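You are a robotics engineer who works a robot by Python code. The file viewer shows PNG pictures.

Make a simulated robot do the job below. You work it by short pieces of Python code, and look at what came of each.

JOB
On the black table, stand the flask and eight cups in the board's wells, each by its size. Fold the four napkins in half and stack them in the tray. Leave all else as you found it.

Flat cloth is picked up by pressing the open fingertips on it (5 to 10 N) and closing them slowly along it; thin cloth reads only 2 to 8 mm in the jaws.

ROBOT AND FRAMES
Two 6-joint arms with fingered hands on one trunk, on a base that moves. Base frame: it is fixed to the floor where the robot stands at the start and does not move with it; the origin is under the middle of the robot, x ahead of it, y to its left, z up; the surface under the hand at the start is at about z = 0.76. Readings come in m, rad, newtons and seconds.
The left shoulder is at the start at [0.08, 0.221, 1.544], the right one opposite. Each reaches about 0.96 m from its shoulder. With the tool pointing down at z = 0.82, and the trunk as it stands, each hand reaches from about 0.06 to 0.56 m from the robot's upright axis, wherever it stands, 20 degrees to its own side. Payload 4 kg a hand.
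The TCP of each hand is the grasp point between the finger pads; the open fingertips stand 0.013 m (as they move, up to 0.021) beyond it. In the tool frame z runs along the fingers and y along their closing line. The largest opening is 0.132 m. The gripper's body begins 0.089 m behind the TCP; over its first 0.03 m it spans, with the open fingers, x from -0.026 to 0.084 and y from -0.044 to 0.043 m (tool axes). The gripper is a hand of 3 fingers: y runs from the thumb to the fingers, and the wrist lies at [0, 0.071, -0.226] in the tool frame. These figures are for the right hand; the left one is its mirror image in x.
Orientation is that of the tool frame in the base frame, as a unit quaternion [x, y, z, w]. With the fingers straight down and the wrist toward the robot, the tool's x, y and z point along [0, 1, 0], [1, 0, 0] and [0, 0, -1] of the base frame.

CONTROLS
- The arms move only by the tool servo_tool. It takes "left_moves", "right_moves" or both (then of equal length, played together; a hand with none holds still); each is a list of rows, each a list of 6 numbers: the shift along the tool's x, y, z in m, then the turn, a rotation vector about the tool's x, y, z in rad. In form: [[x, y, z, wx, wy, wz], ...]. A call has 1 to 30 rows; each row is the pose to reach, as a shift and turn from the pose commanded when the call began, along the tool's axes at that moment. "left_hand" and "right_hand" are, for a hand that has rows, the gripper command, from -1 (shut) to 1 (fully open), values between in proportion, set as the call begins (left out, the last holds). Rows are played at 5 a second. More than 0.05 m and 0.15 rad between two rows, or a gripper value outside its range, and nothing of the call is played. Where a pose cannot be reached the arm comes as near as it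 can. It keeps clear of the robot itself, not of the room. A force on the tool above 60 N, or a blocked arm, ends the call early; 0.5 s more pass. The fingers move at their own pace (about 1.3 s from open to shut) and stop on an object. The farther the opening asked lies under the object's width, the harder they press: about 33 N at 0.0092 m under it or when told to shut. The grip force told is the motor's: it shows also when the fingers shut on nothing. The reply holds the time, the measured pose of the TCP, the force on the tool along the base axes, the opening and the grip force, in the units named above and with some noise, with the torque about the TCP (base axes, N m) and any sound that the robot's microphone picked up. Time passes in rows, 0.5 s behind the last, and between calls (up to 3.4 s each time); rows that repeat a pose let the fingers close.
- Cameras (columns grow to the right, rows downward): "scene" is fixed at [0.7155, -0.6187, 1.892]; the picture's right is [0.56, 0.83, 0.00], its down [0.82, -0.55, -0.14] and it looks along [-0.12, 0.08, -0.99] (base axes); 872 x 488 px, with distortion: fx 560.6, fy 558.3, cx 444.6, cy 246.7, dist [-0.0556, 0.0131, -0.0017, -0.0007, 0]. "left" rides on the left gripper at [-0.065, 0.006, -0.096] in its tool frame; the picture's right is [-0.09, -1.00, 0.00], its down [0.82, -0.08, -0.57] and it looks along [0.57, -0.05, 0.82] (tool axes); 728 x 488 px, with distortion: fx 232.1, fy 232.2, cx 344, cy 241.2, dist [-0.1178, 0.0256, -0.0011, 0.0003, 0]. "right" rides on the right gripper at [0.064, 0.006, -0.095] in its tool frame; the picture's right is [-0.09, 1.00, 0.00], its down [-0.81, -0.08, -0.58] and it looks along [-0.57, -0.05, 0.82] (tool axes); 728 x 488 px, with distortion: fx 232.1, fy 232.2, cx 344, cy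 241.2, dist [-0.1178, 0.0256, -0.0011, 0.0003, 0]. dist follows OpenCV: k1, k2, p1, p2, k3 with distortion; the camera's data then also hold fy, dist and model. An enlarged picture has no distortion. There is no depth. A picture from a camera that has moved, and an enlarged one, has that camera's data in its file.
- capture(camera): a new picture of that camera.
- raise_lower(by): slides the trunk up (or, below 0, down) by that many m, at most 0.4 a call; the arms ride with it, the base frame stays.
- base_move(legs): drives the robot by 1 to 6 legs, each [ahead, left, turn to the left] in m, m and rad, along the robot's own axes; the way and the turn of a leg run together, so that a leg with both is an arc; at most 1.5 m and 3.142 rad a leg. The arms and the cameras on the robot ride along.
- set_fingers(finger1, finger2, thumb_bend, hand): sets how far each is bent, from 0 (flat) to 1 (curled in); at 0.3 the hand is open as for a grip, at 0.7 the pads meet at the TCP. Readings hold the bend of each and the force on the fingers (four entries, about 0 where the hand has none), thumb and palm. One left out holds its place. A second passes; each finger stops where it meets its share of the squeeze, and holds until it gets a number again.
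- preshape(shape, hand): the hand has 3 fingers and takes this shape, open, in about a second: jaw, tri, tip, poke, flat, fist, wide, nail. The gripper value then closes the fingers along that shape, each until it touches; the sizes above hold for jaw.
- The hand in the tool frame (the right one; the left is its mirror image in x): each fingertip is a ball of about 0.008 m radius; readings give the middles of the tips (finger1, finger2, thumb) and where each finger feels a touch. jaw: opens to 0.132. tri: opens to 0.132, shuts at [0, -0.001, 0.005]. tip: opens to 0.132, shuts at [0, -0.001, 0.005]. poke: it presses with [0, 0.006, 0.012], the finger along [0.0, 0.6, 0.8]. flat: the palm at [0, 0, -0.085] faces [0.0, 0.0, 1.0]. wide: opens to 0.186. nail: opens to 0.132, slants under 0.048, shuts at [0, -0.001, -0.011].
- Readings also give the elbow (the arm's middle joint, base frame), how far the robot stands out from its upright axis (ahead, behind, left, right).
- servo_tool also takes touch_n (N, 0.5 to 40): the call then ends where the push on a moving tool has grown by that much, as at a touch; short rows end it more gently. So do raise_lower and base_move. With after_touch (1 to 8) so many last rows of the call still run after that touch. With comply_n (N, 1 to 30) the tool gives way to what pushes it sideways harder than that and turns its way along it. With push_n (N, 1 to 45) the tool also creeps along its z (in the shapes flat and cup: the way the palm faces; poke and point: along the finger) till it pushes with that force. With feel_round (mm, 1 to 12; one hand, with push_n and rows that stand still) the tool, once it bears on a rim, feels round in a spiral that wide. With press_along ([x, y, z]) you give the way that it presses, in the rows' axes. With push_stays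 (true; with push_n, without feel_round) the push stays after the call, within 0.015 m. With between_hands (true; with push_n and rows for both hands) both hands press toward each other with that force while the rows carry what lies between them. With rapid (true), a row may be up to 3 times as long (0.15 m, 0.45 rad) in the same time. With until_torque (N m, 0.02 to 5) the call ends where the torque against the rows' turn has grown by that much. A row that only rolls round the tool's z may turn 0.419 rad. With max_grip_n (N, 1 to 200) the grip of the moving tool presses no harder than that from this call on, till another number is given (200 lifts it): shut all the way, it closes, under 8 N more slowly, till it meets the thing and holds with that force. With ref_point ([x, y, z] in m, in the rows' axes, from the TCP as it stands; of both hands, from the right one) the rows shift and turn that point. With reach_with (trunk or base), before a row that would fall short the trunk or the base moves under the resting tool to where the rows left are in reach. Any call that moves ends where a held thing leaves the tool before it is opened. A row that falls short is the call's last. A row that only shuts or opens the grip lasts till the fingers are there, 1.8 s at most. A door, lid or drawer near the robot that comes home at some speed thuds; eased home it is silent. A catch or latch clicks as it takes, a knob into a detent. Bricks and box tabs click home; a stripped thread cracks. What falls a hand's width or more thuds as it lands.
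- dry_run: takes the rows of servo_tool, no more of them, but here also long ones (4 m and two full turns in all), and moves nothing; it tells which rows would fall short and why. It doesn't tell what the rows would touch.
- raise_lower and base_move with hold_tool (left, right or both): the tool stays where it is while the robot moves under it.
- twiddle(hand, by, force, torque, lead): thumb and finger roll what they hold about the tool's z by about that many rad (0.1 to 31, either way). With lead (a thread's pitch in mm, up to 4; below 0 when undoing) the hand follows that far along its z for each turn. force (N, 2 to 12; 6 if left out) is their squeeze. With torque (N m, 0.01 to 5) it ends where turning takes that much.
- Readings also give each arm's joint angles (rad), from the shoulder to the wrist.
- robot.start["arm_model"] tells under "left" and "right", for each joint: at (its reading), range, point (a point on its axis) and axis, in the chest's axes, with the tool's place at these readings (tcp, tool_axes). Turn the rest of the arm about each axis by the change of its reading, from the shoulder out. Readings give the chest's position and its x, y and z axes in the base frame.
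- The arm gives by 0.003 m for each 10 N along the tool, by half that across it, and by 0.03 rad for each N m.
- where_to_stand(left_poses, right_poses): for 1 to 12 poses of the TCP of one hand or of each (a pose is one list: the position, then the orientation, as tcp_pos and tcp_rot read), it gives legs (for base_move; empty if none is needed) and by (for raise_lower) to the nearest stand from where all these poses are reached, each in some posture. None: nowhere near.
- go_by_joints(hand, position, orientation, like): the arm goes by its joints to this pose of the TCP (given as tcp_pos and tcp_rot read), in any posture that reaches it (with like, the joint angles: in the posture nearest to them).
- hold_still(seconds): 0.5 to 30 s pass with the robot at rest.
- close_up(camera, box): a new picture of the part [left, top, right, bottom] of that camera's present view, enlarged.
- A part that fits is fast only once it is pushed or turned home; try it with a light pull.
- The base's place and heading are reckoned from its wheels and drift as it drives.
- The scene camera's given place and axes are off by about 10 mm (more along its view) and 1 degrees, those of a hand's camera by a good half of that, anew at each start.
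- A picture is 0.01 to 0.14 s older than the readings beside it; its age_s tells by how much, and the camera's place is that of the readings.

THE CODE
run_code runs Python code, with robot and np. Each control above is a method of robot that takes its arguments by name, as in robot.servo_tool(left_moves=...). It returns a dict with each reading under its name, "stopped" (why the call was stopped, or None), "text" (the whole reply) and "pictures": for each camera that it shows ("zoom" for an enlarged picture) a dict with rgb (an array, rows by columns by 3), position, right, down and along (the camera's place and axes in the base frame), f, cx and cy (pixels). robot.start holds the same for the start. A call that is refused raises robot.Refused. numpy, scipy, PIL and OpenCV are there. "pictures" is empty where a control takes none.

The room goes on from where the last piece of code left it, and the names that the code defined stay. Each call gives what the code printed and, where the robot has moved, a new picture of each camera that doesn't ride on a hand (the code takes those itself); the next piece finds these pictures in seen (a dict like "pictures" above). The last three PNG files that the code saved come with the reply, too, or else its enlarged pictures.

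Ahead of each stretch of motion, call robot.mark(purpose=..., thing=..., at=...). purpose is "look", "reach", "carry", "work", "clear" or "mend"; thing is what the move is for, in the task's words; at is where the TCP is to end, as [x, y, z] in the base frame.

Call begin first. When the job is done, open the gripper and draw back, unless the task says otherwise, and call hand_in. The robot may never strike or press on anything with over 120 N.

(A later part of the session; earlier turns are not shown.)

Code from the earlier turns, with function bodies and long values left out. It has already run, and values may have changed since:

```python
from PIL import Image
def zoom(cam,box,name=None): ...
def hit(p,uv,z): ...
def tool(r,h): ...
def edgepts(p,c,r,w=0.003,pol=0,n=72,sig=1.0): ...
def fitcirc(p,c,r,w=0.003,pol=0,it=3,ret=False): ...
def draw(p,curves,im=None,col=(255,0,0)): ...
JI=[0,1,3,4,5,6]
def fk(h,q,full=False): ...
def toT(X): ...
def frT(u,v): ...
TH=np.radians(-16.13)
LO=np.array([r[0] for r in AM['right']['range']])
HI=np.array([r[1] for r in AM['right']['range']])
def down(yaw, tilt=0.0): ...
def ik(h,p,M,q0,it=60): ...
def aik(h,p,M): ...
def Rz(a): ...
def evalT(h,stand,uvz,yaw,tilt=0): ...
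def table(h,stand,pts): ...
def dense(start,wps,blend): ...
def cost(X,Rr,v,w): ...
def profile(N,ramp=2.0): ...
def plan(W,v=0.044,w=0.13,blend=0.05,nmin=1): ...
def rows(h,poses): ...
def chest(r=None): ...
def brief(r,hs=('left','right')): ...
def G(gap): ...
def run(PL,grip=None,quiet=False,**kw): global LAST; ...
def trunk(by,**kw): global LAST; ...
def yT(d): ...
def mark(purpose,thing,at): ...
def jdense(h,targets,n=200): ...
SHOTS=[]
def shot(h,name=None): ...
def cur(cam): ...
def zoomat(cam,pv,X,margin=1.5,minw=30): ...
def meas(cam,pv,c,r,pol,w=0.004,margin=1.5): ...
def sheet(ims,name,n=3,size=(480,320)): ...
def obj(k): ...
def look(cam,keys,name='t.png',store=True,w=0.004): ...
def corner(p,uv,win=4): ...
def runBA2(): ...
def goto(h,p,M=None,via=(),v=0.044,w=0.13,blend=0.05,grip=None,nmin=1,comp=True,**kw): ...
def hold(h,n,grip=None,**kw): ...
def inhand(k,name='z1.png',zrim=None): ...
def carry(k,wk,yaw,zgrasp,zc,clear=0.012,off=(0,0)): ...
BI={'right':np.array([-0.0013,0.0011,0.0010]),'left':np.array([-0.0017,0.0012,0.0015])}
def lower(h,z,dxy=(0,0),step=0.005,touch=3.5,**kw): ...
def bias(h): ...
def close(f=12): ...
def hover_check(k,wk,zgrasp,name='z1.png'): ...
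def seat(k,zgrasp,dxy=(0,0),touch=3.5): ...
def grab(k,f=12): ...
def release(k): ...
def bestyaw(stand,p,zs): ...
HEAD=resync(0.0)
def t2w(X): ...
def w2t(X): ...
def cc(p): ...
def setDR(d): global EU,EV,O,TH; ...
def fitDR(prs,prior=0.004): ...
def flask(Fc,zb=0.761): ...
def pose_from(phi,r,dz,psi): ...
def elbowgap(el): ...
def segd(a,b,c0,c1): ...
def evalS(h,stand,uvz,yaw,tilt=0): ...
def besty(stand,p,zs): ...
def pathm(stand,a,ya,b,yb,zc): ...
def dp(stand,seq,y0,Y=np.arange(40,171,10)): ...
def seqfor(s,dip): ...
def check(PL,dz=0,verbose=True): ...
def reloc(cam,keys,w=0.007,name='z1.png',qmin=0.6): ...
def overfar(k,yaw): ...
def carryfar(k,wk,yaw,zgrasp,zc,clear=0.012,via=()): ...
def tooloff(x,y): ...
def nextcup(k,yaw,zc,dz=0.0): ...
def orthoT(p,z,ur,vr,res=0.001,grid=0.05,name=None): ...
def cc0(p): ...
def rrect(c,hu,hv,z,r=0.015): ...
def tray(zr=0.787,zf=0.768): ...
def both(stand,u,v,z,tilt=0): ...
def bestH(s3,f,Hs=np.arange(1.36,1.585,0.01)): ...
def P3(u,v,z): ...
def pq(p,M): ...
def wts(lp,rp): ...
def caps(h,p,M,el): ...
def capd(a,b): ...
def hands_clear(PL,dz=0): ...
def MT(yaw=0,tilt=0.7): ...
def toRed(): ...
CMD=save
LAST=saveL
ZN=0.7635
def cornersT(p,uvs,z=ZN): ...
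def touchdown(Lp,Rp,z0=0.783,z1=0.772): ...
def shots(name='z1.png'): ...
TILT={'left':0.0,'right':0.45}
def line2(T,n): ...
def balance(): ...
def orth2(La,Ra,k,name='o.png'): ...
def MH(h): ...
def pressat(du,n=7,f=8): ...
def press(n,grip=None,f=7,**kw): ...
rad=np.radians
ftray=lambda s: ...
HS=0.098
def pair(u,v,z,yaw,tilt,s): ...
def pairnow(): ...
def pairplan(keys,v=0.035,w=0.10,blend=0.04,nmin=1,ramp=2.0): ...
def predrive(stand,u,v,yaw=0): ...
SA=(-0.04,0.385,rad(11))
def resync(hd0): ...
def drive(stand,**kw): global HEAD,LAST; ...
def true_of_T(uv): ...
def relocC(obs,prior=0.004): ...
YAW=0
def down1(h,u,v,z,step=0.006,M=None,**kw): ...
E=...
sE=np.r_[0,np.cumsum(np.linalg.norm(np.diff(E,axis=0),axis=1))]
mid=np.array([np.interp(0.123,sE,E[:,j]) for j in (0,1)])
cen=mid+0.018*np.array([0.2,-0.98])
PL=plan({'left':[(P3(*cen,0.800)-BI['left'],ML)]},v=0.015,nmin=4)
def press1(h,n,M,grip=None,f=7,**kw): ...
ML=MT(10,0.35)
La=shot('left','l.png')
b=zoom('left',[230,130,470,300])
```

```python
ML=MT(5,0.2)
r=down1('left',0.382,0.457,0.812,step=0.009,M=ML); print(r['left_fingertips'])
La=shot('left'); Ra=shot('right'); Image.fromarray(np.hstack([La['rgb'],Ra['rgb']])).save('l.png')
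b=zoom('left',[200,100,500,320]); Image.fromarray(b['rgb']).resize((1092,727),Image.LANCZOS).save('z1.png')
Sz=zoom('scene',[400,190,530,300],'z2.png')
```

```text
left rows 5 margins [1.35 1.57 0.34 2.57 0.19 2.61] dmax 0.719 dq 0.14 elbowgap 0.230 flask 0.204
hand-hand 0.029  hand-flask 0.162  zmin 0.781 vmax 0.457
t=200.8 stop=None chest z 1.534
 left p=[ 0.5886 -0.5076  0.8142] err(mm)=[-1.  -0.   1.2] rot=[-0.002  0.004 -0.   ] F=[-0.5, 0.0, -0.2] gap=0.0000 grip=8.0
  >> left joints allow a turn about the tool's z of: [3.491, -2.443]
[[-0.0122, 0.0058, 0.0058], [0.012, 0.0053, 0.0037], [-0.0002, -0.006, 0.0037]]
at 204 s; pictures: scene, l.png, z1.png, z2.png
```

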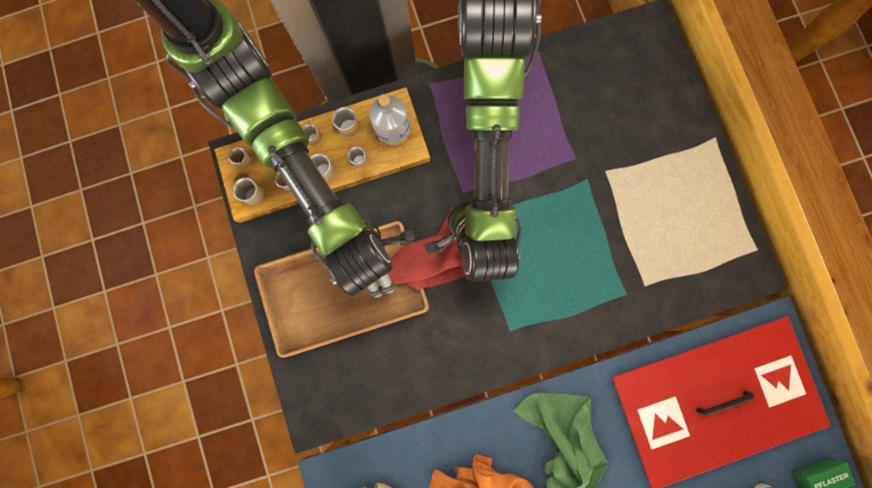

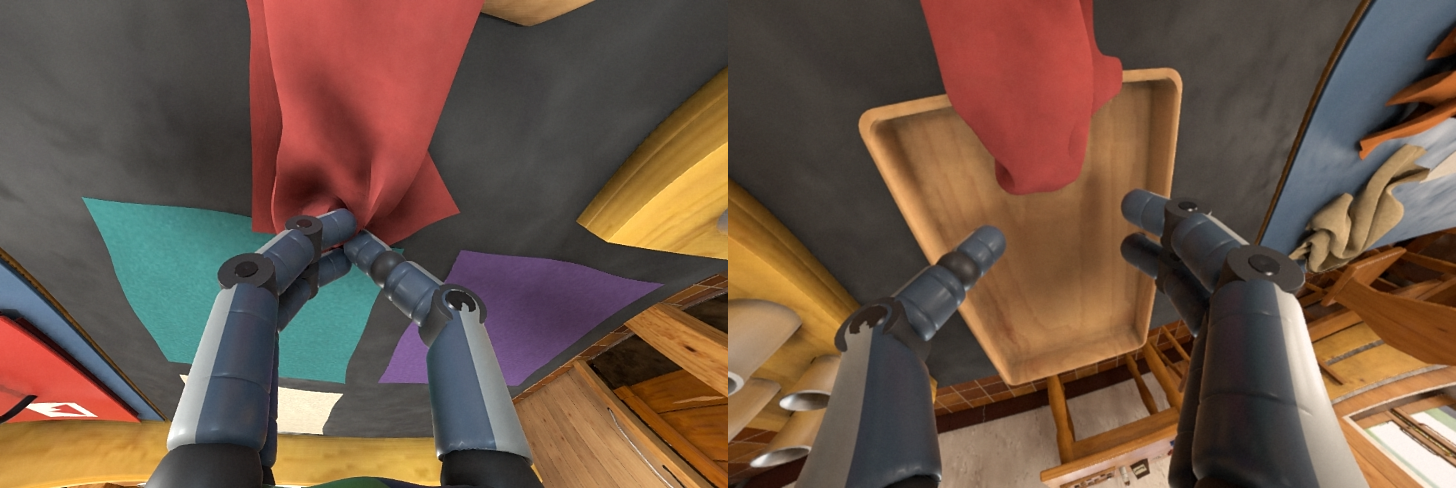

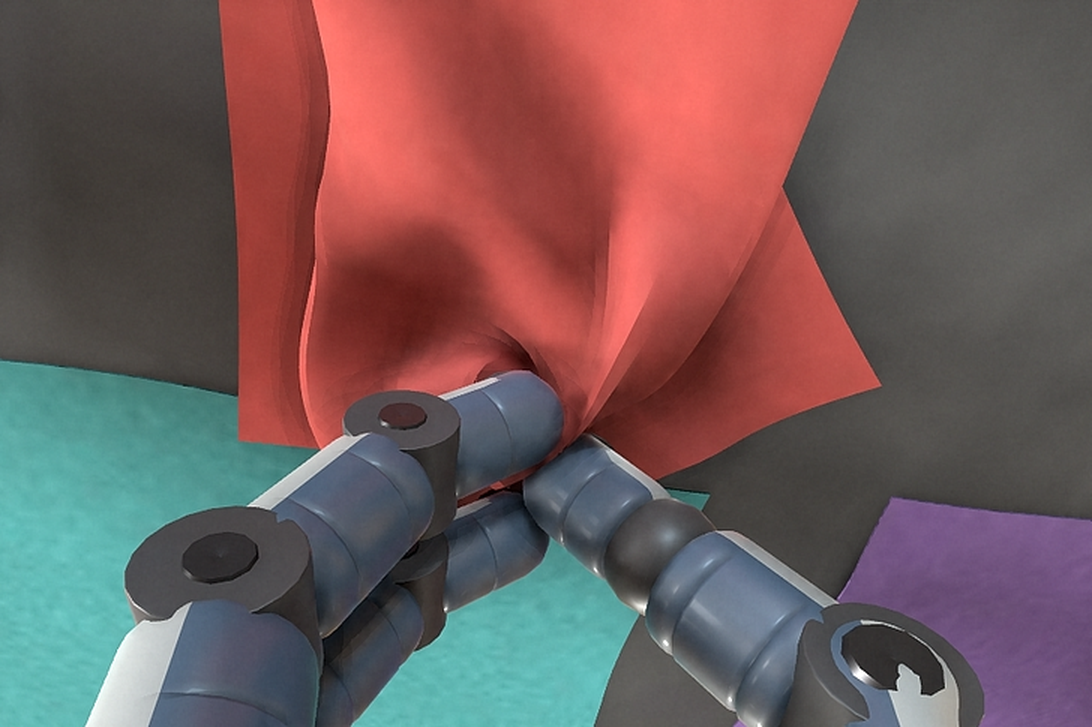

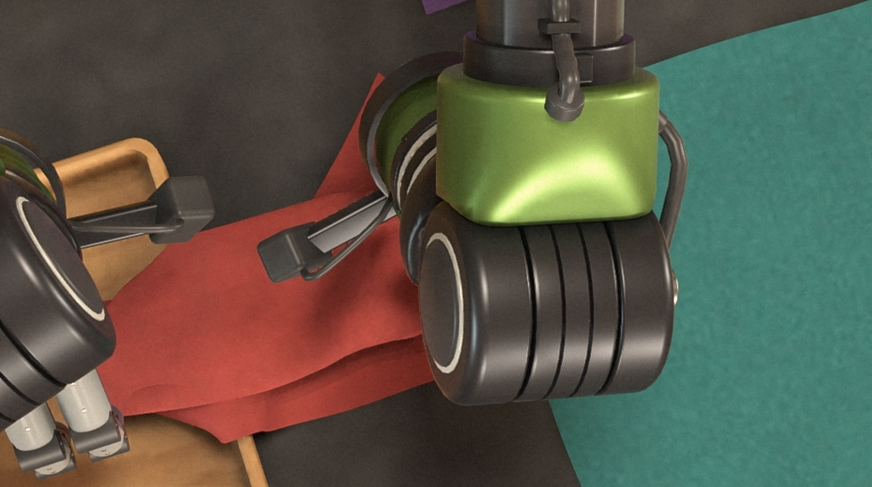

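```python
import inspect
a,b=shots('z1.png')
z=zoom('scene',[330,60,700,330],'z2.png')
S=robot.capture(camera='scene')['pictures']['scene']; Image.fromarray(S['rgb']).save('z3.png')
```

```text
at 210 s; pictures: z1.png, z2.png, z3.png
```

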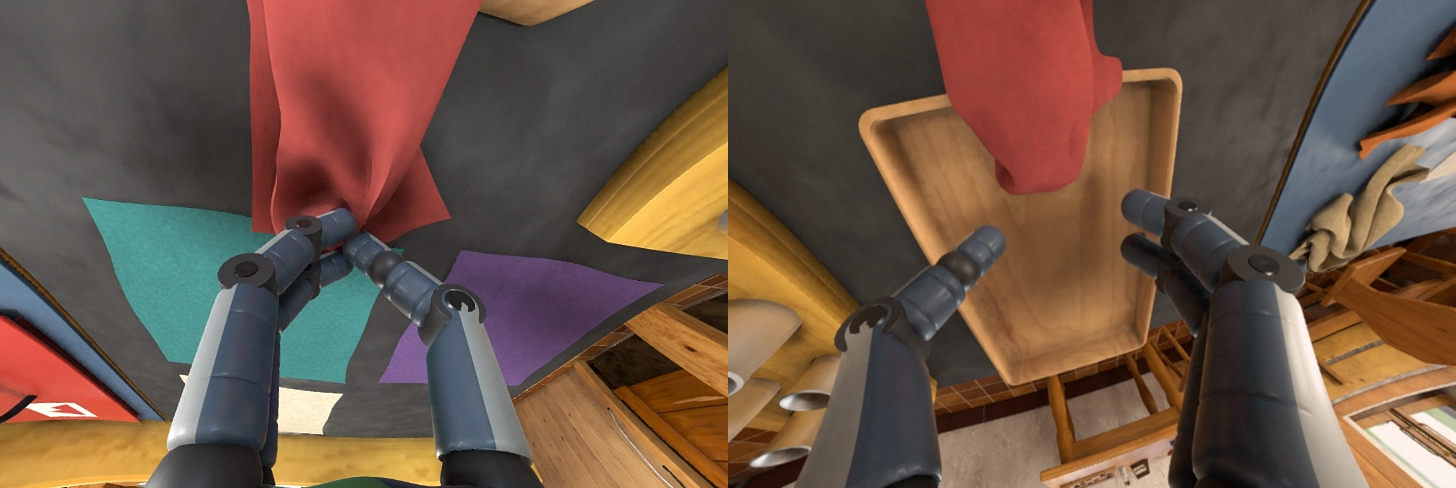

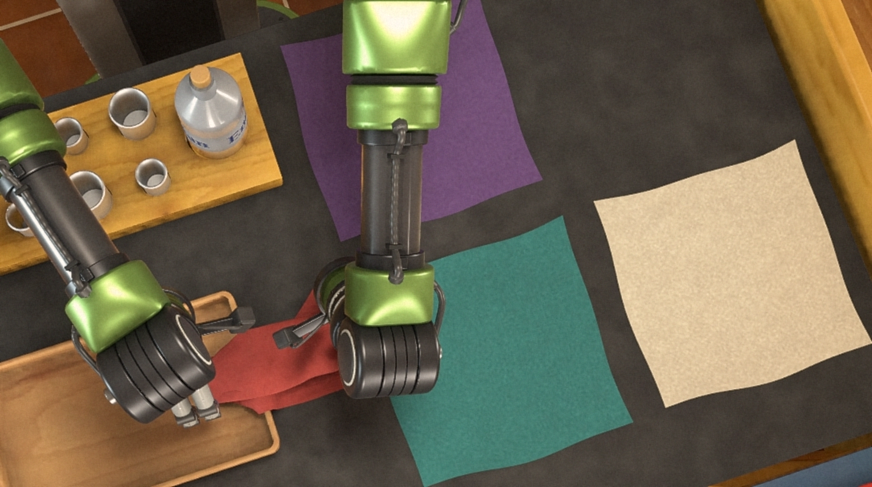

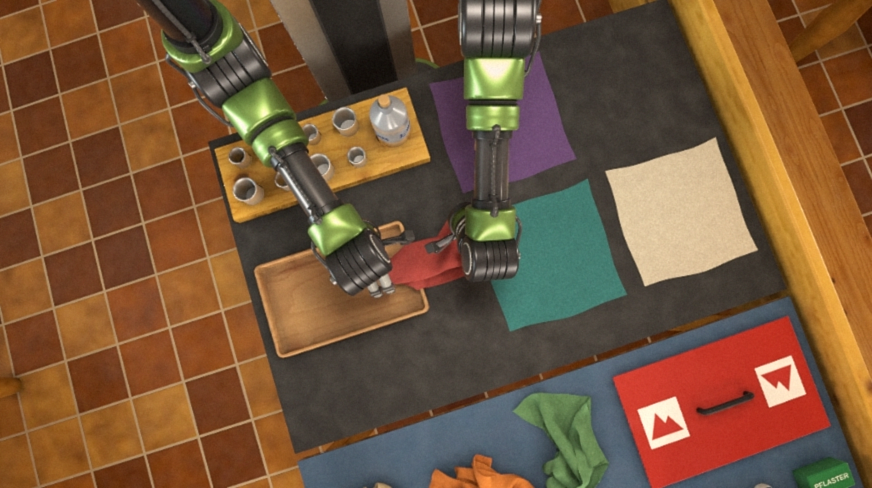

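```python
print(LAST['text'])
z1=zoom('left',[240,150,460,300],'z1.png')
z2=zoom('right',[190,20,430,220],'z2.png')
z3=zoom('scene',[370,195,520,305],'z3.png')
```

```text
clock: 200.8
left_tcp_pos: [0.5886, -0.5076, 0.8142]
left_tcp_rot: [0.773, 0.635, -0.001, 0.001]
left_wrist_force: [-0.5, 0.0, -0.2]
left_torque: [0.01, -0.06, -0.01]
left_finger_gap: 0.0
left_gripper_force: 8.0
left_shape: jaw
left_bend: [0.71, 0.71, 0.7]
left_finger forces: [0.0, 0.0, 0.0, 0.0, 0.1, 0.0]
left_fingertips: [[-0.0122, 0.0058, 0.0058], [0.012, 0.0053, 0.0037], [-0.0002, -0.006, 0.0037]]
left_joint angles: [-0.52, 0.396, 0.0, 0.794, 0.272, -1.834, 0.393]
left_elbow: [0.407, -0.347, 1.203]
right_tcp_pos: [0.5497, -0.6833, 0.8598]
right_tcp_rot: [0.794, 0.596, 0.074, 0.098]
right_wrist_force: [-0.3, -0.4, 0.4]
right_torque: [0.06, -0.04, -0.02]
right_finger_gap: 0.0543
right_gripper_force: 0.0
right_shape: jaw
right_bend: [0.53, 0.53, 0.54]
right_finger forces: [0.1, 0.1, 0.1, 0.0, 0.0, 0.0]
right_fingertips: [[0.0129, 0.0345, 0.0065], [-0.0117, 0.0359, 0.0045], [-0.0007, -0.0365, 0.0042]]
right_joint angles: [-0.08, -0.098, 0.0, 1.602, 0.129, -1.936, 0.295]
right_elbow: [0.222, -0.684, 1.158]
left joints allow a turn about the tool's z of: [3.491, -2.443]
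trunk travel left (down, up): [-0.787, 0.053]
robot x, y, heading: [0.1582, -0.4563, -0.085]
stands out: [0.57, 0.29, 0.32, 0.3]
chest position: [0.1633, -0.4585, 1.5343]
chest axes: [[0.9962, -0.0869, -0.002], [0.0869, 0.9962, 0.0006], [0.0019, -0.0007, 1.0]]
at 211 s; pictures: z1.png, z2.png, z3.png
```

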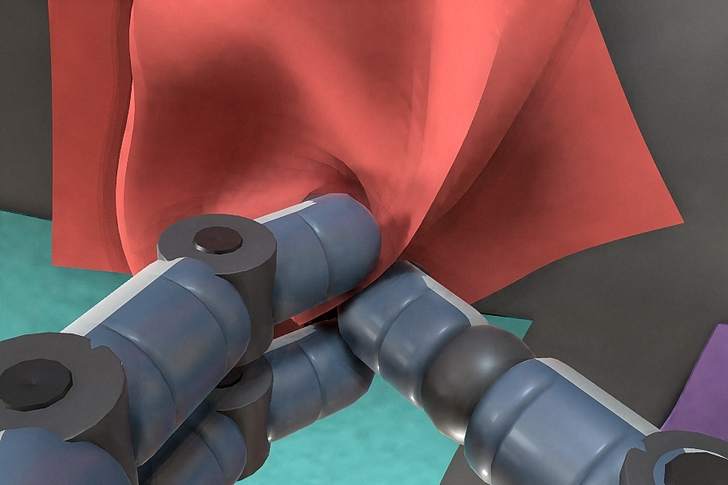

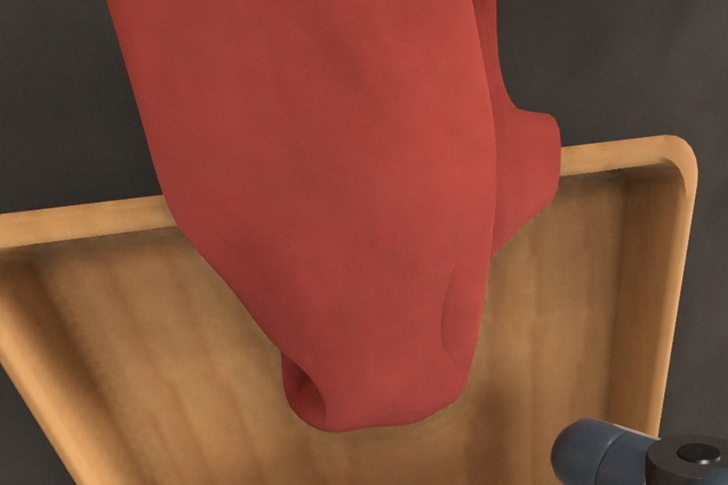

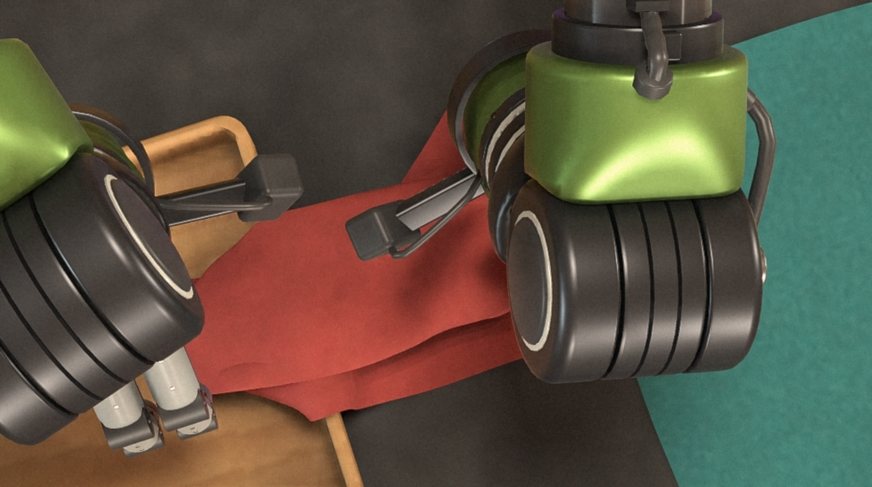

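```python
last=None
for i,p in enumerate(SHOTS):
    r=p.get('r')
    if r is None or r['clock']<120: continue
    h=p['cam']
    T=np.array(r[h+'_fingertips'])
    print(i,h,'t',r['clock'],'uvz',toT(r[h+'_tcp_pos']).round(3),round(r[h+'_tcp_pos'][2],4),'gap',r[h+'_finger_gap'],'grip',r[h+'_gripper_force'],'ff',r[h+'_finger forces'],'Fz',r[h+'_wrist_force'][2],'d',np.linalg.norm(T[:2]-T[2],axis=1).round(4),'y',T[:,1],'z',T[:,2])
```

```text
18 right t 120.8 uvz [0.606 0.375] 0.8129 gap 0.0601 grip 0.1 ff [0.1, 0.1, 0.0, 0.0, 0.1, 0.0] Fz 0.8 d [0.078  0.0778] y [ 0.0377  0.0374 -0.0394] z [0.0048 0.0061 0.0032]
19 left t 129.6 uvz [0.343 0.82 ] 0.926 gap 0.0498 grip 0.1 ff [0.0, 0.0, 0.0, 0.1, 0.0, 0.1] Fz -0.6 d [0.0682 0.0683] y [ 0.0327  0.0327 -0.0345] z [0.0051 0.0058 0.0033]
20 left t 135.7 uvz [0.156 0.998] 0.8059 gap 0.0592 grip 0.1 ff [0.0, 0.1, 0.1, 0.0, 0.1, 0.0] Fz 0.3 d [0.0775 0.0766] y [ 0.038   0.037  -0.0386] z [0.0054 0.0049 0.0042]
21 right t 135.7 uvz [0.156 0.801] 0.8047 gap 0.0598 grip 0.1 ff [0.0, 0.0, 0.0, 0.0, 0.0, 0.0] Fz -1.7 d [0.0775 0.0771] y [ 0.0378  0.0375 -0.0386] z [0.006  0.0056 0.0036]
22 left t 139.4 uvz [0.159 0.996] 0.7748 gap 0.0595 grip 0.2 ff [0.0, 0.0, 0.0, 0.0, 0.0, 0.0] Fz 9.0 d [0.0775 0.0766] y [ 0.038   0.037  -0.0386] z [0.0054 0.0049 0.0042]
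23 right t 139.4 uvz [0.155 0.799] 0.7746 gap 0.0602 grip 0.0 ff [0.1, 0.1, 0.0, 0.0, 3.0, 0.0] Fz 8.5 d [0.0778 0.0771] y [ 0.0382  0.0375 -0.0386] z [0.005  0.0056 0.0036]
24 left t 142.9 uvz [0.16  0.996] 0.7748 gap 0.0256 grip 0.0 ff [0.1, 0.1, 0.1, 0.0, 0.0, 0.0] Fz 1.9 d [0.036  0.0504] y [ 0.0033  0.0182 -0.0307] z [0.0051 0.0046 0.0045]
25 right t 142.9 uvz [0.154 0.799] 0.7751 gap 0.021 grip 0.0 ff [0.0, 0.0, 0.0, 0.0, 0.0, 0.0] Fz 0.2 d [0.0418 0.0376] y [ 0.0293  0.0249 -0.0105] z [0.0055 0.0054 0.0032]
26 left t 146.0 uvz [0.163 0.994] 0.7801 gap 0.0532 grip 0.1 ff [0.0, 0.0, 0.1, 0.1, 0.1, 0.1] Fz 0.2 d [0.0726 0.0718] y [ 0.0355  0.0347 -0.0361] z [0.0043 0.0061 0.0039]
27 right t 146.0 uvz [0.169 0.797] 0.7814 gap 0.0337 grip 0.1 ff [0.0, 0.0, 0.0, 0.1, 0.0, 0.0] Fz -0.1 d [0.053  0.0528] y [ 0.0249  0.0248 -0.0266] z [0.0053 0.0055 0.0041]
28 left t 151.5 uvz [0.166 0.994] 0.7745 gap 0.0387 grip 1.2 ff [0.1, 0.0, 0.0, 0.0, 0.0, 0.0] Fz 7.1 d [0.056  0.0539] y [ 0.0271  0.0252 -0.0276] z [0.0056 0.0052 0.0034]
29 right t 151.5 uvz [0.171 0.798] 0.7745 gap 0.0538 grip 1.5 ff [0.0, 0.1, 0.1, 0.0, 0.1, 0.0] Fz 4.7 d [0.0671 0.0738] y [ 0.0333  0.0398 -0.0328] z [0.0048 0.0048 0.0029]
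30 left t 157.0 uvz [0.067 0.993] 0.7751 gap 0.0287 grip 0.0 ff [0.0, 0.0, 0.1, 0.0, 0.0, 0.0] Fz 2.7 d [0.0463 0.0465] y [ 0.0213  0.0218 -0.0231] z [0.0052 0.0051 0.0044]
31 right t 157.0 uvz [0.059 0.803] 0.7751 gap 0.0292 grip 0.1 ff [0.0, 0.0, 0.0, 0.1, 0.0, 0.0] Fz 4.9 d [0.0498 0.0425] y [ 0.0258  0.0183 -0.0225] z [0.0062 0.0049 0.0043]
32 left t 159.4 uvz [0.049 0.993] 0.7755 gap 0.0281 grip 0.0 ff [0.0, 0.0, 0.0, 0.0, 0.0, 0.0] Fz 3.2 d [0.0437 0.0481] y [ 0.0189  0.0234 -0.0231] z [0.0052 0.0055 0.0044]
33 right t 159.4 uvz [0.032 0.802] 0.7758 gap 0.0295 grip 0.0 ff [0.0, 0.1, 0.1, 0.0, 0.0, 0.1] Fz 5.4 d [0.0492 0.0449] y [ 0.0253  0.0208 -0.0225] z [0.0065 0.0053 0.0043]
34 left t 161.3 uvz [0.15 0.99] 0.7832 gap 0.0283 grip 0.1 ff [0.1, 0.0, 0.1, 0.0, 0.0, 0.0] Fz 0.4 d [0.0469 0.0466] y [ 0.0223  0.0217 -0.0231] z [0.004  0.0043 0.0044]
35 right t 161.3 uvz [0.138 0.795] 0.784 gap 0.029 grip 0.0 ff [0.1, 0.0, 0.0, 0.0, 0.1, 0.0] Fz 0.3 d [0.0462 0.0463] y [ 0.0223  0.0222 -0.0225] z [0.005  0.0048 0.0043]
36 left t 166.0 uvz [0.154 0.991] 0.7757 gap 0.0 grip 8.0 ff [0.0, 0.0, 0.0, 0.0, 0.1, 0.0] Fz 7.1 d [0.0168 0.0163] y [ 0.0101  0.0096 -0.001 ] z [0.0059 0.0035 0.0016]
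37 right t 166.0 uvz [0.138 0.796] 0.7736 gap 0.0108 grip 7.1 ff [0.0, 0.1, 0.1, 0.0, 0.1, 0.0] Fz 6.8 d [0.0199 0.0223] y [ 0.0078  0.0115 -0.0074] z [0.0028 0.0038 0.0006]
38 left t 168.2 uvz [0.152 0.989] 0.7952 gap 0.0 grip 25.4 ff [0.0, 0.0, 0.0, 0.0, 0.0, 0.0] Fz 0.3 d [0.0126 0.0134] y [0.0058 0.0076 0.0024] z [0.0037 0.0021 0.0003]
39 right t 168.2 uvz [0.137 0.796] 0.7966 gap 0.0079 grip 25.1 ff [0.0, 0.0, 0.0, 0.0, 0.0, 0.0] Fz -0.9 d [0.018  0.0177] y [ 0.0071  0.006  -0.0064] z [0.003  0.0033 0.0021]
40 left t 173.9 uvz [0.384 0.556] 0.9417 gap 0.0 grip 24.9 ff [0.1, 0.0, 0.0, 0.0, 0.1, 0.1] Fz -0.2 d [0.0132 0.0125] y [0.004  0.0076 0.0041] z [0.0043 0.0021 0.0004]
41 right t 173.9 uvz [0.4   0.365] 0.944 gap 0.0033 grip 25.1 ff [0.0, 0.0, 0.0, 0.1, 0.1, 0.0] Fz 0.5 d [0.0134 0.0135] y [ 0.0008  0.0037 -0.0017] z [ 0.0015  0.0034 -0.0011]
42 left t 178.5 uvz [0.384 0.556] 0.9418 gap 0.0 grip 24.8 ff [0.0, 0.1, 0.0, 0.0, 0.0, 0.0] Fz 0.1 d [0.0132 0.0125] y [0.004  0.0076 0.0041] z [0.0043 0.0021 0.0004]
43 right t 178.5 uvz [0.387 0.285] 0.8481 gap 0.0 grip 9.0 ff [0.0, 0.1, 0.0, 0.0, 0.0, 0.0] Fz 0.0 d [0.0137 0.0142] y [ 0.0028  0.0034 -0.003 ] z [0.0035 0.0043 0.0003]
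44 left t 184.1 uvz [0.383 0.557] 0.9418 gap 0.0 grip 25.4 ff [0.1, 0.0, 0.0, 0.0, 0.0, 0.0] Fz -0.6 d [0.0132 0.0125] y [0.004  0.0076 0.0041] z [0.0043 0.0021 0.0004]
45 right t 184.1 uvz [0.386 0.285] 0.8479 gap 0.0 grip 8.9 ff [0.1, 0.0, 0.0, 0.0, 0.1, 0.0] Fz 0.2 d [0.0137 0.0142] y [ 0.0028  0.0034 -0.003 ] z [0.0035 0.0043 0.0003]
46 left t 186.3 uvz [0.348 0.451] 0.8121 gap 0.0046 grip 0.0 ff [0.1, 0.0, 0.0, 0.0, 0.1, 0.0] Fz -0.6 d [0.0248 0.0238] y [ 0.01    0.0098 -0.0113] z [0.0052 0.0054 0.0043]
47 right t 186.3 uvz [0.392 0.277] 0.8599 gap 0.0543 grip 0.2 ff [0.0, 0.1, 0.0, 0.0, 0.1, 0.0] Fz -0.3 d [0.0723 0.0732] y [ 0.0345  0.0359 -0.0365] z [0.0065 0.0045 0.0042]
48 left t 188.2 uvz [0.349 0.449] 0.7777 gap 0.0037 grip 0.0 ff [0.0, 0.1, 0.1, 0.0, 0.1, 0.1] Fz 0.3 d [0.0248 0.0238] y [ 0.01    0.0098 -0.0113] z [0.0052 0.0054 0.0043]
49 left t 190.6 uvz [0.349 0.45 ] 0.7778 gap 0.1141 grip 0.0 ff [0.0, 0.0, 0.1, 0.0, 0.0, 0.0] Fz -0.1 d [0.1317 0.1337] y [ 0.0651  0.0671 -0.066 ] z [0.0052 0.0051 0.0035]
50 right t 190.6 uvz [0.392 0.277] 0.8598 gap 0.0543 grip 0.0 ff [0.0, 0.1, 0.0, 0.1, 0.0, 0.1] Fz 0.0 d [0.0723 0.0732] y [ 0.0345  0.0359 -0.0365] z [0.0065 0.0045 0.0042]
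51 left t 193.0 uvz [0.388 0.459] 0.7994 gap 0.0477 grip 3.0 ff [0.0, 0.0, 0.1, 0.0, 0.1, 0.1] Fz -0.2 d [0.0661 0.0642] y [ 0.034   0.0319 -0.031 ] z [0.0054 0.005  0.0034]
52 left t 195.2 uvz [0.388 0.456] 0.775 gap 0.046 grip 0.2 ff [0.1, 0.1, 0.1, 0.0, 0.0, 0.1] Fz 5.7 d [0.0624 0.062 ] y [ 0.0303  0.0297 -0.031 ] z [0.0044 0.0052 0.0034]
53 left t 199.2 uvz [0.388 0.456] 0.7753 gap 0.0 grip 7.1 ff [0.0, 0.0, 0.0, 0.1, 0.0, 0.1] Fz 5.0 d [0.017  0.0166] y [ 0.0058  0.0053 -0.006 ] z [0.0058 0.0037 0.0037]
54 left t 200.8 uvz [0.38  0.457] 0.8142 gap 0.0 grip 8.0 ff [0.0, 0.0, 0.0, 0.0, 0.1, 0.0] Fz -0.2 d [0.017  0.0166] y [ 0.0058  0.0053 -0.006 ] z [0.0058 0.0037 0.0037]
55 right t 200.8 uvz [0.392 0.277] 0.8598 gap 0.0543 grip 0.0 ff [0.1, 0.1, 0.1, 0.0, 0.0, 0.0] Fz 0.4 d [0.0723 0.0732] y [ 0.0345  0.0359 -0.0365] z [0.0065 0.0045 0.0042]
56 left t 200.8 uvz [0.38  0.457] 0.8142 gap 0.0 grip 8.0 ff [0.0, 0.0, 0.0, 0.0, 0.1, 0.0] Fz -0.2 d [0.017  0.0166] y [ 0.0058  0.0053 -0.006 ] z [0.0058 0.0037 0.0037]
57 right t 200.8 uvz [0.392 0.277] 0.8598 gap 0.0543 grip 0.0 ff [0.1, 0.1, 0.1, 0.0, 0.0, 0.0] Fz 0.4 d [0.0723 0.0732] y [ 0.0345  0.0359 -0.0365] z [0.0065 0.0045 0.0042]
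at 211 s; pictures: none, as the robot has not moved
```

```python
im=orthoT(cc(a),ZN,(0.24,0.52),(0.30,0.56),res=0.0004,grid=0.02,name='o.png')
print(cornersT(a,[(450,218),(253,230)]))
print(toT(hit(cc(a),np.array([(421,149),(385,243),(410,232),(251,150)],float),ZN)))
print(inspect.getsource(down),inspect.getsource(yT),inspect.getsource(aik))
print(BI,TILT,YAW,HS,SA,LO,HI,JI)
st=(*toT(LAST['chest position']),HEAD-TH)
print(st)
for H in (1.48,1.534,1.584):
  for (u,z) in [(0.46,1.06),(0.46,1.0),(0.40,1.06),(0.40,0.95),(0.335,0.89),(0.38,0.86),(0.425,0.79)]:
    print(H,u,z,[ (t,round(both((*st,H),u,0.1875,z,rad(t) if False else t),2)) for t in (0,10,20,30,40,50,60,70)])
```

```text
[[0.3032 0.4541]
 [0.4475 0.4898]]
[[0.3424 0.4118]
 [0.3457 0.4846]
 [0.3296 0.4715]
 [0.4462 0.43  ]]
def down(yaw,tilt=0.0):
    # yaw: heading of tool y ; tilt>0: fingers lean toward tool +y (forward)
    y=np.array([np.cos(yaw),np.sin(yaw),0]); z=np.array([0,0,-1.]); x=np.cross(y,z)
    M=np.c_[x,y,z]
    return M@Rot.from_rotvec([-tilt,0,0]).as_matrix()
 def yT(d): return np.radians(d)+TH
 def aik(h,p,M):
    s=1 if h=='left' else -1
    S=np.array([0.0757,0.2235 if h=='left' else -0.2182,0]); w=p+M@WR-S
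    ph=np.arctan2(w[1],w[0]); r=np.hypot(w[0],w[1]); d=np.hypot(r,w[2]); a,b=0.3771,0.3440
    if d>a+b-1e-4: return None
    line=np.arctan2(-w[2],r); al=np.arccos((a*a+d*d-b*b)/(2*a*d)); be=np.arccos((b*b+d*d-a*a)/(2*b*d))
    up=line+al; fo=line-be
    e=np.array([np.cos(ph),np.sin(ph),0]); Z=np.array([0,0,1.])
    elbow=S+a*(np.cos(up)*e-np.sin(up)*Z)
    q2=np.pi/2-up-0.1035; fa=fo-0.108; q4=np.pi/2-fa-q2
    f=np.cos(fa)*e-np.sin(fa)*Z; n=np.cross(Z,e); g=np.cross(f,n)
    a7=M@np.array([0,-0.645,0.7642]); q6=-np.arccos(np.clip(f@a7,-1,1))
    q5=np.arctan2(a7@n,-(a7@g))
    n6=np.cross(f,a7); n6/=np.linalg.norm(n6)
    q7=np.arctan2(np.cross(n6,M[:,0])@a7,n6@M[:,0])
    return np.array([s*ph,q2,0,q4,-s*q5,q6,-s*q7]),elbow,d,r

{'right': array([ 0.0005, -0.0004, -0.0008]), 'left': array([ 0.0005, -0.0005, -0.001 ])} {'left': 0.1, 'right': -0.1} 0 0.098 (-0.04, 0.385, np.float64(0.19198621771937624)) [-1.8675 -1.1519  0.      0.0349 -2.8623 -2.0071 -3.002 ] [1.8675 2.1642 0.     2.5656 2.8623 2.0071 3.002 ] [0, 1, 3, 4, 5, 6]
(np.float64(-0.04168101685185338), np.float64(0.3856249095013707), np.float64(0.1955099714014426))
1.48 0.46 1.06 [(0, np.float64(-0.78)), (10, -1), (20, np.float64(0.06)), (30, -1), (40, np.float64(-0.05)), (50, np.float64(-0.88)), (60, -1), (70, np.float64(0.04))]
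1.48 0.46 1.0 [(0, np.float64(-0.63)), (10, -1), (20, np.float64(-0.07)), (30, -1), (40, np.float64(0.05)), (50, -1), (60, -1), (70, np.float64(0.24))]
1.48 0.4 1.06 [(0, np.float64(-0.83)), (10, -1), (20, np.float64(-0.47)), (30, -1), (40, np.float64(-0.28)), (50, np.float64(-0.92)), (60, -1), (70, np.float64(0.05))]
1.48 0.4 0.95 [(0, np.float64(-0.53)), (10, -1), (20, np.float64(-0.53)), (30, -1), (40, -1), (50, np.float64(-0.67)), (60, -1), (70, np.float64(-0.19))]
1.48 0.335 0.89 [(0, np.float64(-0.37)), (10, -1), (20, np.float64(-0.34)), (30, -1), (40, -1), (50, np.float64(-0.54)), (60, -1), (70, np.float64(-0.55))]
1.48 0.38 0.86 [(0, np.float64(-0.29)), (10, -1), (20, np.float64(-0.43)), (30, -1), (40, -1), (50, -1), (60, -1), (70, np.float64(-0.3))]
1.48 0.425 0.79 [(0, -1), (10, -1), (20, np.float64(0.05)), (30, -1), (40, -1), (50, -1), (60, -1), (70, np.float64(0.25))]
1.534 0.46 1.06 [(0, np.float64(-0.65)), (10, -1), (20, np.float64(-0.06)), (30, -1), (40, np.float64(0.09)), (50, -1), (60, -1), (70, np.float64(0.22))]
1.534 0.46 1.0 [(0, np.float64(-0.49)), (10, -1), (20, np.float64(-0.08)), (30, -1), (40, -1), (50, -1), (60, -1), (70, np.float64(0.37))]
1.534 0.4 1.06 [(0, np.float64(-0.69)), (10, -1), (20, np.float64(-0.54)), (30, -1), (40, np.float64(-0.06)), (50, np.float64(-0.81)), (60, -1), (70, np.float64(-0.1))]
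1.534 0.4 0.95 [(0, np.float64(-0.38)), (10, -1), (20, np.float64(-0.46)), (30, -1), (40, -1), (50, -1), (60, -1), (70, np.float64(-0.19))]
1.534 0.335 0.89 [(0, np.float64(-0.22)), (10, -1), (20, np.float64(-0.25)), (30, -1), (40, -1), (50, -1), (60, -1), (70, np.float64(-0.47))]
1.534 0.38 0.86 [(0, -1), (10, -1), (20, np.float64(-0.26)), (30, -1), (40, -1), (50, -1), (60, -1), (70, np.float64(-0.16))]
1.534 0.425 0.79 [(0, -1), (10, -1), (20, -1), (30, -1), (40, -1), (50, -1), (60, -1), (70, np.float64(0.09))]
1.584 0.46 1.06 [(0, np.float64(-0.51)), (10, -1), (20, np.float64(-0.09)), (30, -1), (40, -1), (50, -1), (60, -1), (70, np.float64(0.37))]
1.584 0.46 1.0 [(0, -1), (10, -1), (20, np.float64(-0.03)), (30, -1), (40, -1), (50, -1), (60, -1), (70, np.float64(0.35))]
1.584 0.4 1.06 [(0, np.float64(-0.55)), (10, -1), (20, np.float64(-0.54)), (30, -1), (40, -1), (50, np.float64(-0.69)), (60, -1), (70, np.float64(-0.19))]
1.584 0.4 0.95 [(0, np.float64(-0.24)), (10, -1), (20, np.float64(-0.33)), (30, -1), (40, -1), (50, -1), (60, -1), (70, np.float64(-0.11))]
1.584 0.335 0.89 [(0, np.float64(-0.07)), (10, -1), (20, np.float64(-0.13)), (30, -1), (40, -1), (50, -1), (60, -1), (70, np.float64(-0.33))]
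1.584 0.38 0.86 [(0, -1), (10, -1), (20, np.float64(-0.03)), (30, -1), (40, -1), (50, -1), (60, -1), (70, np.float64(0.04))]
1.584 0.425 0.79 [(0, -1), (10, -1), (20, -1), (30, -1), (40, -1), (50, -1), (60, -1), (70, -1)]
at 211 s; pictures: o.png
```

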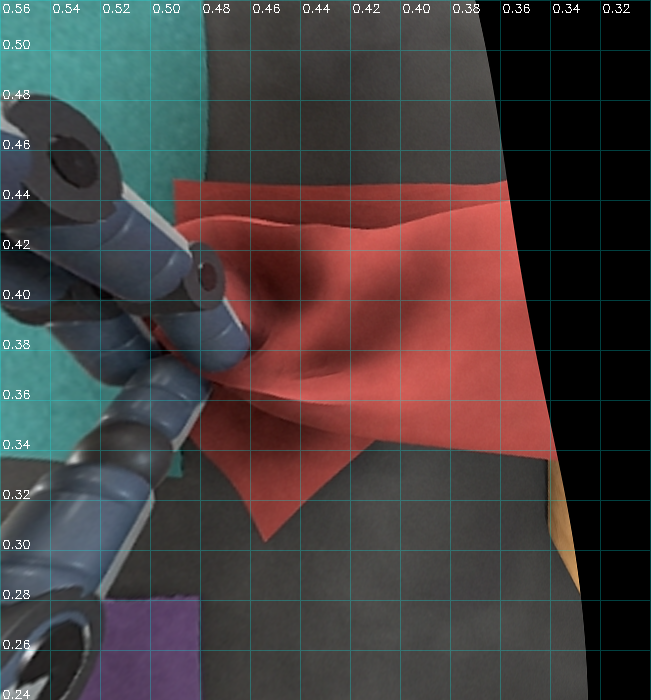

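```python
for H in (1.48,1.51,1.534,1.584):
  for (u,z) in [(0.46,1.04),(0.46,0.99),(0.40,1.04),(0.40,0.95),(0.345,0.88),(0.38,0.85),(0.425,0.79)]:
    print(H,u,z,[ (t,round(float(both((*st,H),u,0.1875,z,rad(t))),2)) for t in (0,10,20,30,40,50,60)])
for H in (1.48,1.51,1.534):
  for yaw in (0,-25,-47,-70):
    print(H,yaw,'R at Y %.2f'%evalS('right',(*st,H),[0.345,0.445,0.775],rad(yaw),0),'R pulled',[round(float(evalS('right',(*st,H),[0.28,0.31,0.85],rad(yaw),rad(t))),2) for t in (0,15,30)],'L at X %.2f'%evalS('left',(*st,H),[0.41,0.44,0.775],rad(yaw),0))
```

```text
1.48 0.46 1.04 [(0, -0.73), (10, -0.63), (20, -0.5), (30, -0.34), (40, -0.14), (50, 0.09), (60, 0.22)]
1.48 0.46 0.99 [(0, -0.6), (10, -0.5), (20, -0.36), (30, -0.19), (40, 0.01), (50, 0.25), (60, 0.1)]
1.48 0.4 1.04 [(0, -0.78), (10, -0.67), (20, -0.53), (30, -0.35), (40, -0.13), (50, 0.05), (60, -0.35)]
1.48 0.4 0.95 [(0, -0.53), (10, -0.41), (20, -0.25), (30, -0.06), (40, 0.16), (50, -0.17), (60, -0.45)]
1.48 0.345 0.88 [(0, -0.34), (10, -0.2), (20, -0.02), (30, 0.01), (40, -0.32), (50, -0.52), (60, -0.48)]
1.48 0.38 0.85 [(0, -0.26), (10, -0.12), (20, 0.05), (30, 0.25), (40, 0.01), (50, -0.26), (60, -0.4)]
1.48 0.425 0.79 [(0, -1.0), (10, -1.0), (20, 0.12), (30, 0.28), (40, 0.38), (50, 0.27), (60, 0.1)]
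1.51 0.46 1.04 [(0, -0.66), (10, -0.55), (20, -0.42), (30, -0.25), (40, -0.05), (50, 0.19), (60, 0.14)]
1.51 0.46 0.99 [(0, -0.52), (10, -0.41), (20, -0.27), (30, -0.1), (40, 0.11), (50, 0.34), (60, 0.07)]
1.51 0.4 1.04 [(0, -0.7), (10, -0.58), (20, -0.43), (30, -0.25), (40, -0.03), (50, -0.06), (60, -0.41)]
1.51 0.4 0.95 [(0, -0.45), (10, -0.32), (20, -0.16), (30, 0.03), (40, 0.16), (50, -0.18), (60, -0.42)]
1.51 0.345 0.88 [(0, -0.26), (10, -0.11), (20, 0.07), (30, 0.03), (40, -0.29), (50, -0.47), (60, -0.43)]
1.51 0.38 0.85 [(0, -0.17), (10, -0.03), (20, 0.13), (30, 0.33), (40, 0.06), (50, -0.19), (60, -0.31)]
1.51 0.425 0.79 [(0, -1.0), (10, -1.0), (20, -1.0), (30, 0.12), (40, 0.21), (50, 0.24), (60, 0.19)]
1.534 0.46 1.04 [(0, -0.59), (10, -0.49), (20, -0.35), (30, -0.18), (40, 0.03), (50, 0.26), (60, 0.1)]
1.534 0.46 0.99 [(0, -0.46), (10, -0.35), (20, -0.2), (30, -0.03), (40, 0.18), (50, 0.38), (60, 0.07)]
1.534 0.4 1.04 [(0, -0.63), (10, -0.51), (20, -0.36), (30, -0.17), (40, 0.05), (50, -0.12), (60, -0.44)]
1.534 0.4 0.95 [(0, -0.38), (10, -0.25), (20, -0.09), (30, 0.1), (40, 0.15), (50, -0.17), (60, -0.39)]
1.534 0.345 0.88 [(0, -0.19), (10, -0.04), (20, 0.13), (30, 0.06), (40, -0.24), (50, -0.41), (60, -0.38)]
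1.534 0.38 0.85 [(0, -1.0), (10, 0.04), (20, 0.2), (30, 0.4), (40, 0.12), (50, -0.11), (60, -0.23)]
1.534 0.425 0.79 [(0, -1.0), (10, -1.0), (20, -1.0), (30, -1.0), (40, 0.07), (50, 0.09), (60, 0.04)]
1.584 0.46 1.04 [(0, -0.46), (10, -0.35), (20, -0.2), (30, -0.03), (40, 0.18), (50, 0.38), (60, 0.07)]
1.584 0.46 0.99 [(0, -1.0), (10, -0.21), (20, -0.06), (30, 0.12), (40, 0.33), (50, 0.38), (60, 0.11)]
1.584 0.4 1.04 [(0, -0.5), (10, -0.37), (20, -0.21), (30, -0.02), (40, 0.18), (50, -0.18), (60, -0.44)]
1.584 0.4 0.95 [(0, -0.24), (10, -0.11), (20, 0.05), (30, 0.25), (40, 0.19), (50, -0.1), (60, -0.28)]
1.584 0.345 0.88 [(0, -1.0), (10, 0.1), (20, 0.28), (30, 0.18), (40, -0.1), (50, -0.26), (60, -0.24)]
1.584 0.38 0.85 [(0, -1.0), (10, -1.0), (20, 0.09), (30, 0.22), (40, 0.3), (50, 0.09), (60, 0.01)]
1.584 0.425 0.79 [(0, -1.0), (10, -1.0), (20, -1.0), (30, -1.0), (40, -1.0), (50, -1.0), (60, -1.0)]
1.48 0 R at Y 0.11 R pulled [-0.21, 0.03, 0.34] L at X 0.09
1.48 -25 R at Y 0.28 R pulled [-0.06, 0.16, 0.39] L at X 0.06
1.48 -47 R at Y 0.48 R pulled [0.13, 0.31, 0.44] L at X 0.09
1.48 -70 R at Y 0.73 R pulled [0.38, 0.49, 0.49] L at X 0.17
1.51 0 R at Y 0.21 R pulled [-0.13, 0.12, 0.41] L at X -1.00
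1.51 -25 R at Y 0.37 R pulled [0.02, 0.24, 0.47] L at X -1.00
1.51 -47 R at Y 0.56 R pulled [0.2, 0.39, 0.52] L at X -1.00
1.51 -70 R at Y 0.80 R pulled [0.41, 0.53, 0.57] L at X 0.01
1.534 0 R at Y 0.30 R pulled [-0.07, 0.18, 0.41] L at X -1.00
1.534 -25 R at Y 0.41 R pulled [0.08, 0.31, 0.47] L at X -1.00
1.534 -47 R at Y 0.53 R pulled [0.26, 0.45, 0.52] L at X -1.00
1.534 -70 R at Y 0.66 R pulled [0.43, 0.53, 0.58] L at X -1.00
at 211 s; pictures: none, as the robot has not moved
```

```python
print([(t,round(float(evalS('left',(*st,1.534),[0.425,0.455,0.808],rad(0),rad(t))),2)) for t in (0,5,10,15,20,25,30,35,40)])
print([(t,round(float(evalS('left',(*st,1.534),[0.425,0.455,0.815],rad(0),rad(t))),2)) for t in (0,5,10,15,20,25,30,35,40)])
print([(t,round(float(evalS('left',(*st,1.534),[0.425,0.455,0.825],rad(0),rad(t))),2)) for t in (0,5,10,15,20,25,30,35,40)])
PL=plan({'left':[(P3(0.425,0.455,0.818)-BI['left'],MT(0,16))]},v=0.02,w=0.08)
if check(PL) and hands_clear(PL):
    mark('mend','red napkin',P3(0.425,0.455,0.818))
    run(PL)
    a=shot('left','z1.png'); orthoT(cc(a),ZN,(0.24,0.52),(0.30,0.56),res=0.0004,grid=0.02,name='o.png')
```

```text
[(0, -1.0), (5, 0.06), (10, 0.19), (15, 0.31), (20, 0.41), (25, 0.48), (30, 0.56), (35, 0.64), (40, 0.68)]
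[(0, -1.0), (5, 0.1), (10, 0.23), (15, 0.34), (20, 0.39), (25, 0.46), (30, 0.53), (35, 0.62), (40, 0.71)]
[(0, 0.01), (5, 0.15), (10, 0.26), (15, 0.3), (20, 0.36), (25, 0.42), (30, 0.5), (35, 0.58), (40, 0.68)]
left rows 6 margins [1.32 1.47 0.73 2.6  0.2  2.62] dmax 0.693 dq 0.05 elbowgap 0.200 flask 0.187
hand-hand 0.028  hand-flask 0.164  zmin 0.813 vmax 0.457
t=212.2 stop=None chest z 1.534
 left p=[ 0.6296 -0.5217  0.8199] err(mm)=[-0.7 -0.2  0.9] rot=[-0.001  0.003 -0.003] F=[-0.9, -0.6, 0.1] gap=0.0000 grip=7.8
  >> left joints allow a turn about the tool's z of: [3.316, -2.443]
at 213 s; pictures: scene, z1.png, o.png
```

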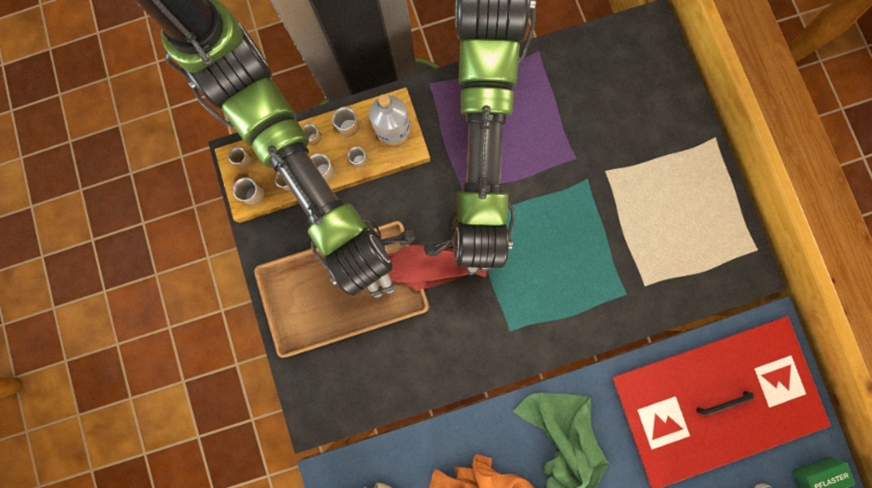

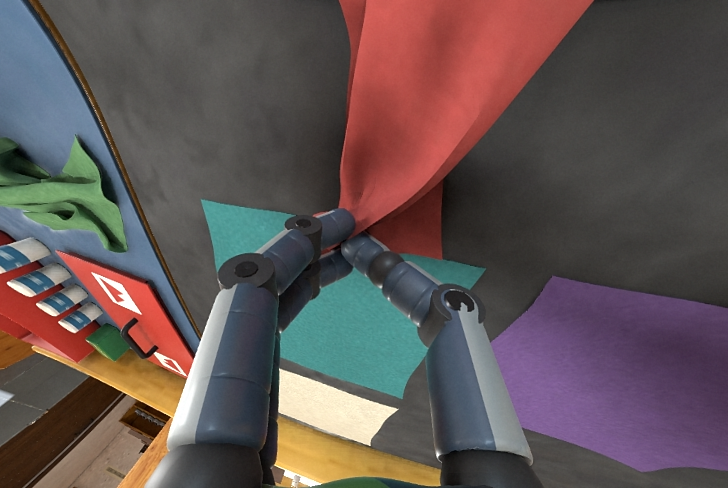

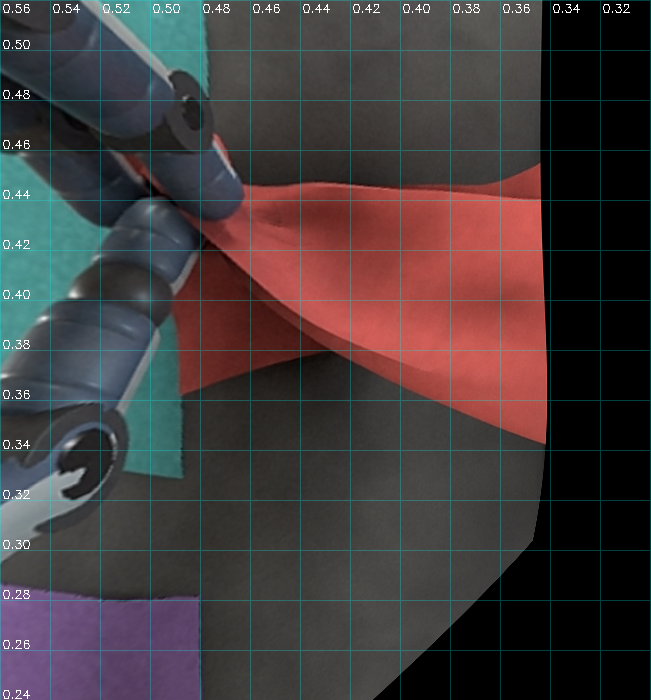

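```python
print([(t,round(float(evalS('left',(*st,1.534),[0.29,0.435,0.81],rad(0),rad(t))),2)) for t in (0,5,10,15,20,25)])
PL=plan({'left':[(P3(0.36,0.45,0.84)-BI['left'],MT(0,14)),(P3(0.29,0.435,0.812)-BI['left'],MT(0,10))],'right':[(P3(0.41,0.245,0.865)-BI['right'],MT(0,22))]},v=0.018,w=0.08)
if check(PL) and hands_clear(PL):
    mark('mend','red napkin',P3(0.29,0.435,0.812))
    run(PL)
    a,b=shots('z1.png'); orthoT(cc(a),ZN,(0.20,0.52),(0.30,0.56),res=0.0005,grid=0.02,name='o.png'); zoom('scene',[350,180,530,310],'z3.png')
```

```text
[(0, 0.1), (5, 0.15), (10, 0.21), (15, 0.28), (20, 0.36), (25, 0.44)]
left rows 10 margins [1.17 1.19 0.95 2.61 0.18 2.49] dmax 0.667 dq 0.08 elbowgap 0.127 flask 0.121
right rows 10 margins [1.8  1.   0.9  2.74 0.07 2.72] dmax 0.555 dq 0.01 elbowgap 0.092 flask 0.177
hand-hand 0.020  hand-flask 0.064  zmin 0.813 vmax 0.455
t=216.3 stop=None chest z 1.534
 left p=[ 0.4949 -0.5033  0.814 ] err(mm)=[-0.2 -0.3  1. ] rot=[-0.002  0.002 -0.003] F=[0.1, -0.8, -0.1] gap=0.0000 grip=7.8
 right p=[ 0.5581 -0.7197  0.865 ] err(mm)=[ 0.7 -0.6 -0.8] rot=[-0.001  0.003  0.   ] F=[-0.5, -0.3, 0.4] gap=0.0543 grip=0.1
  >> left joints allow a turn about the tool's z of: [3.491, -2.269] | right joints allow a turn about the tool's z of: [2.618, -3.142]
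at 216 s; pictures: scene, z1.png, o.png, z3.png
```

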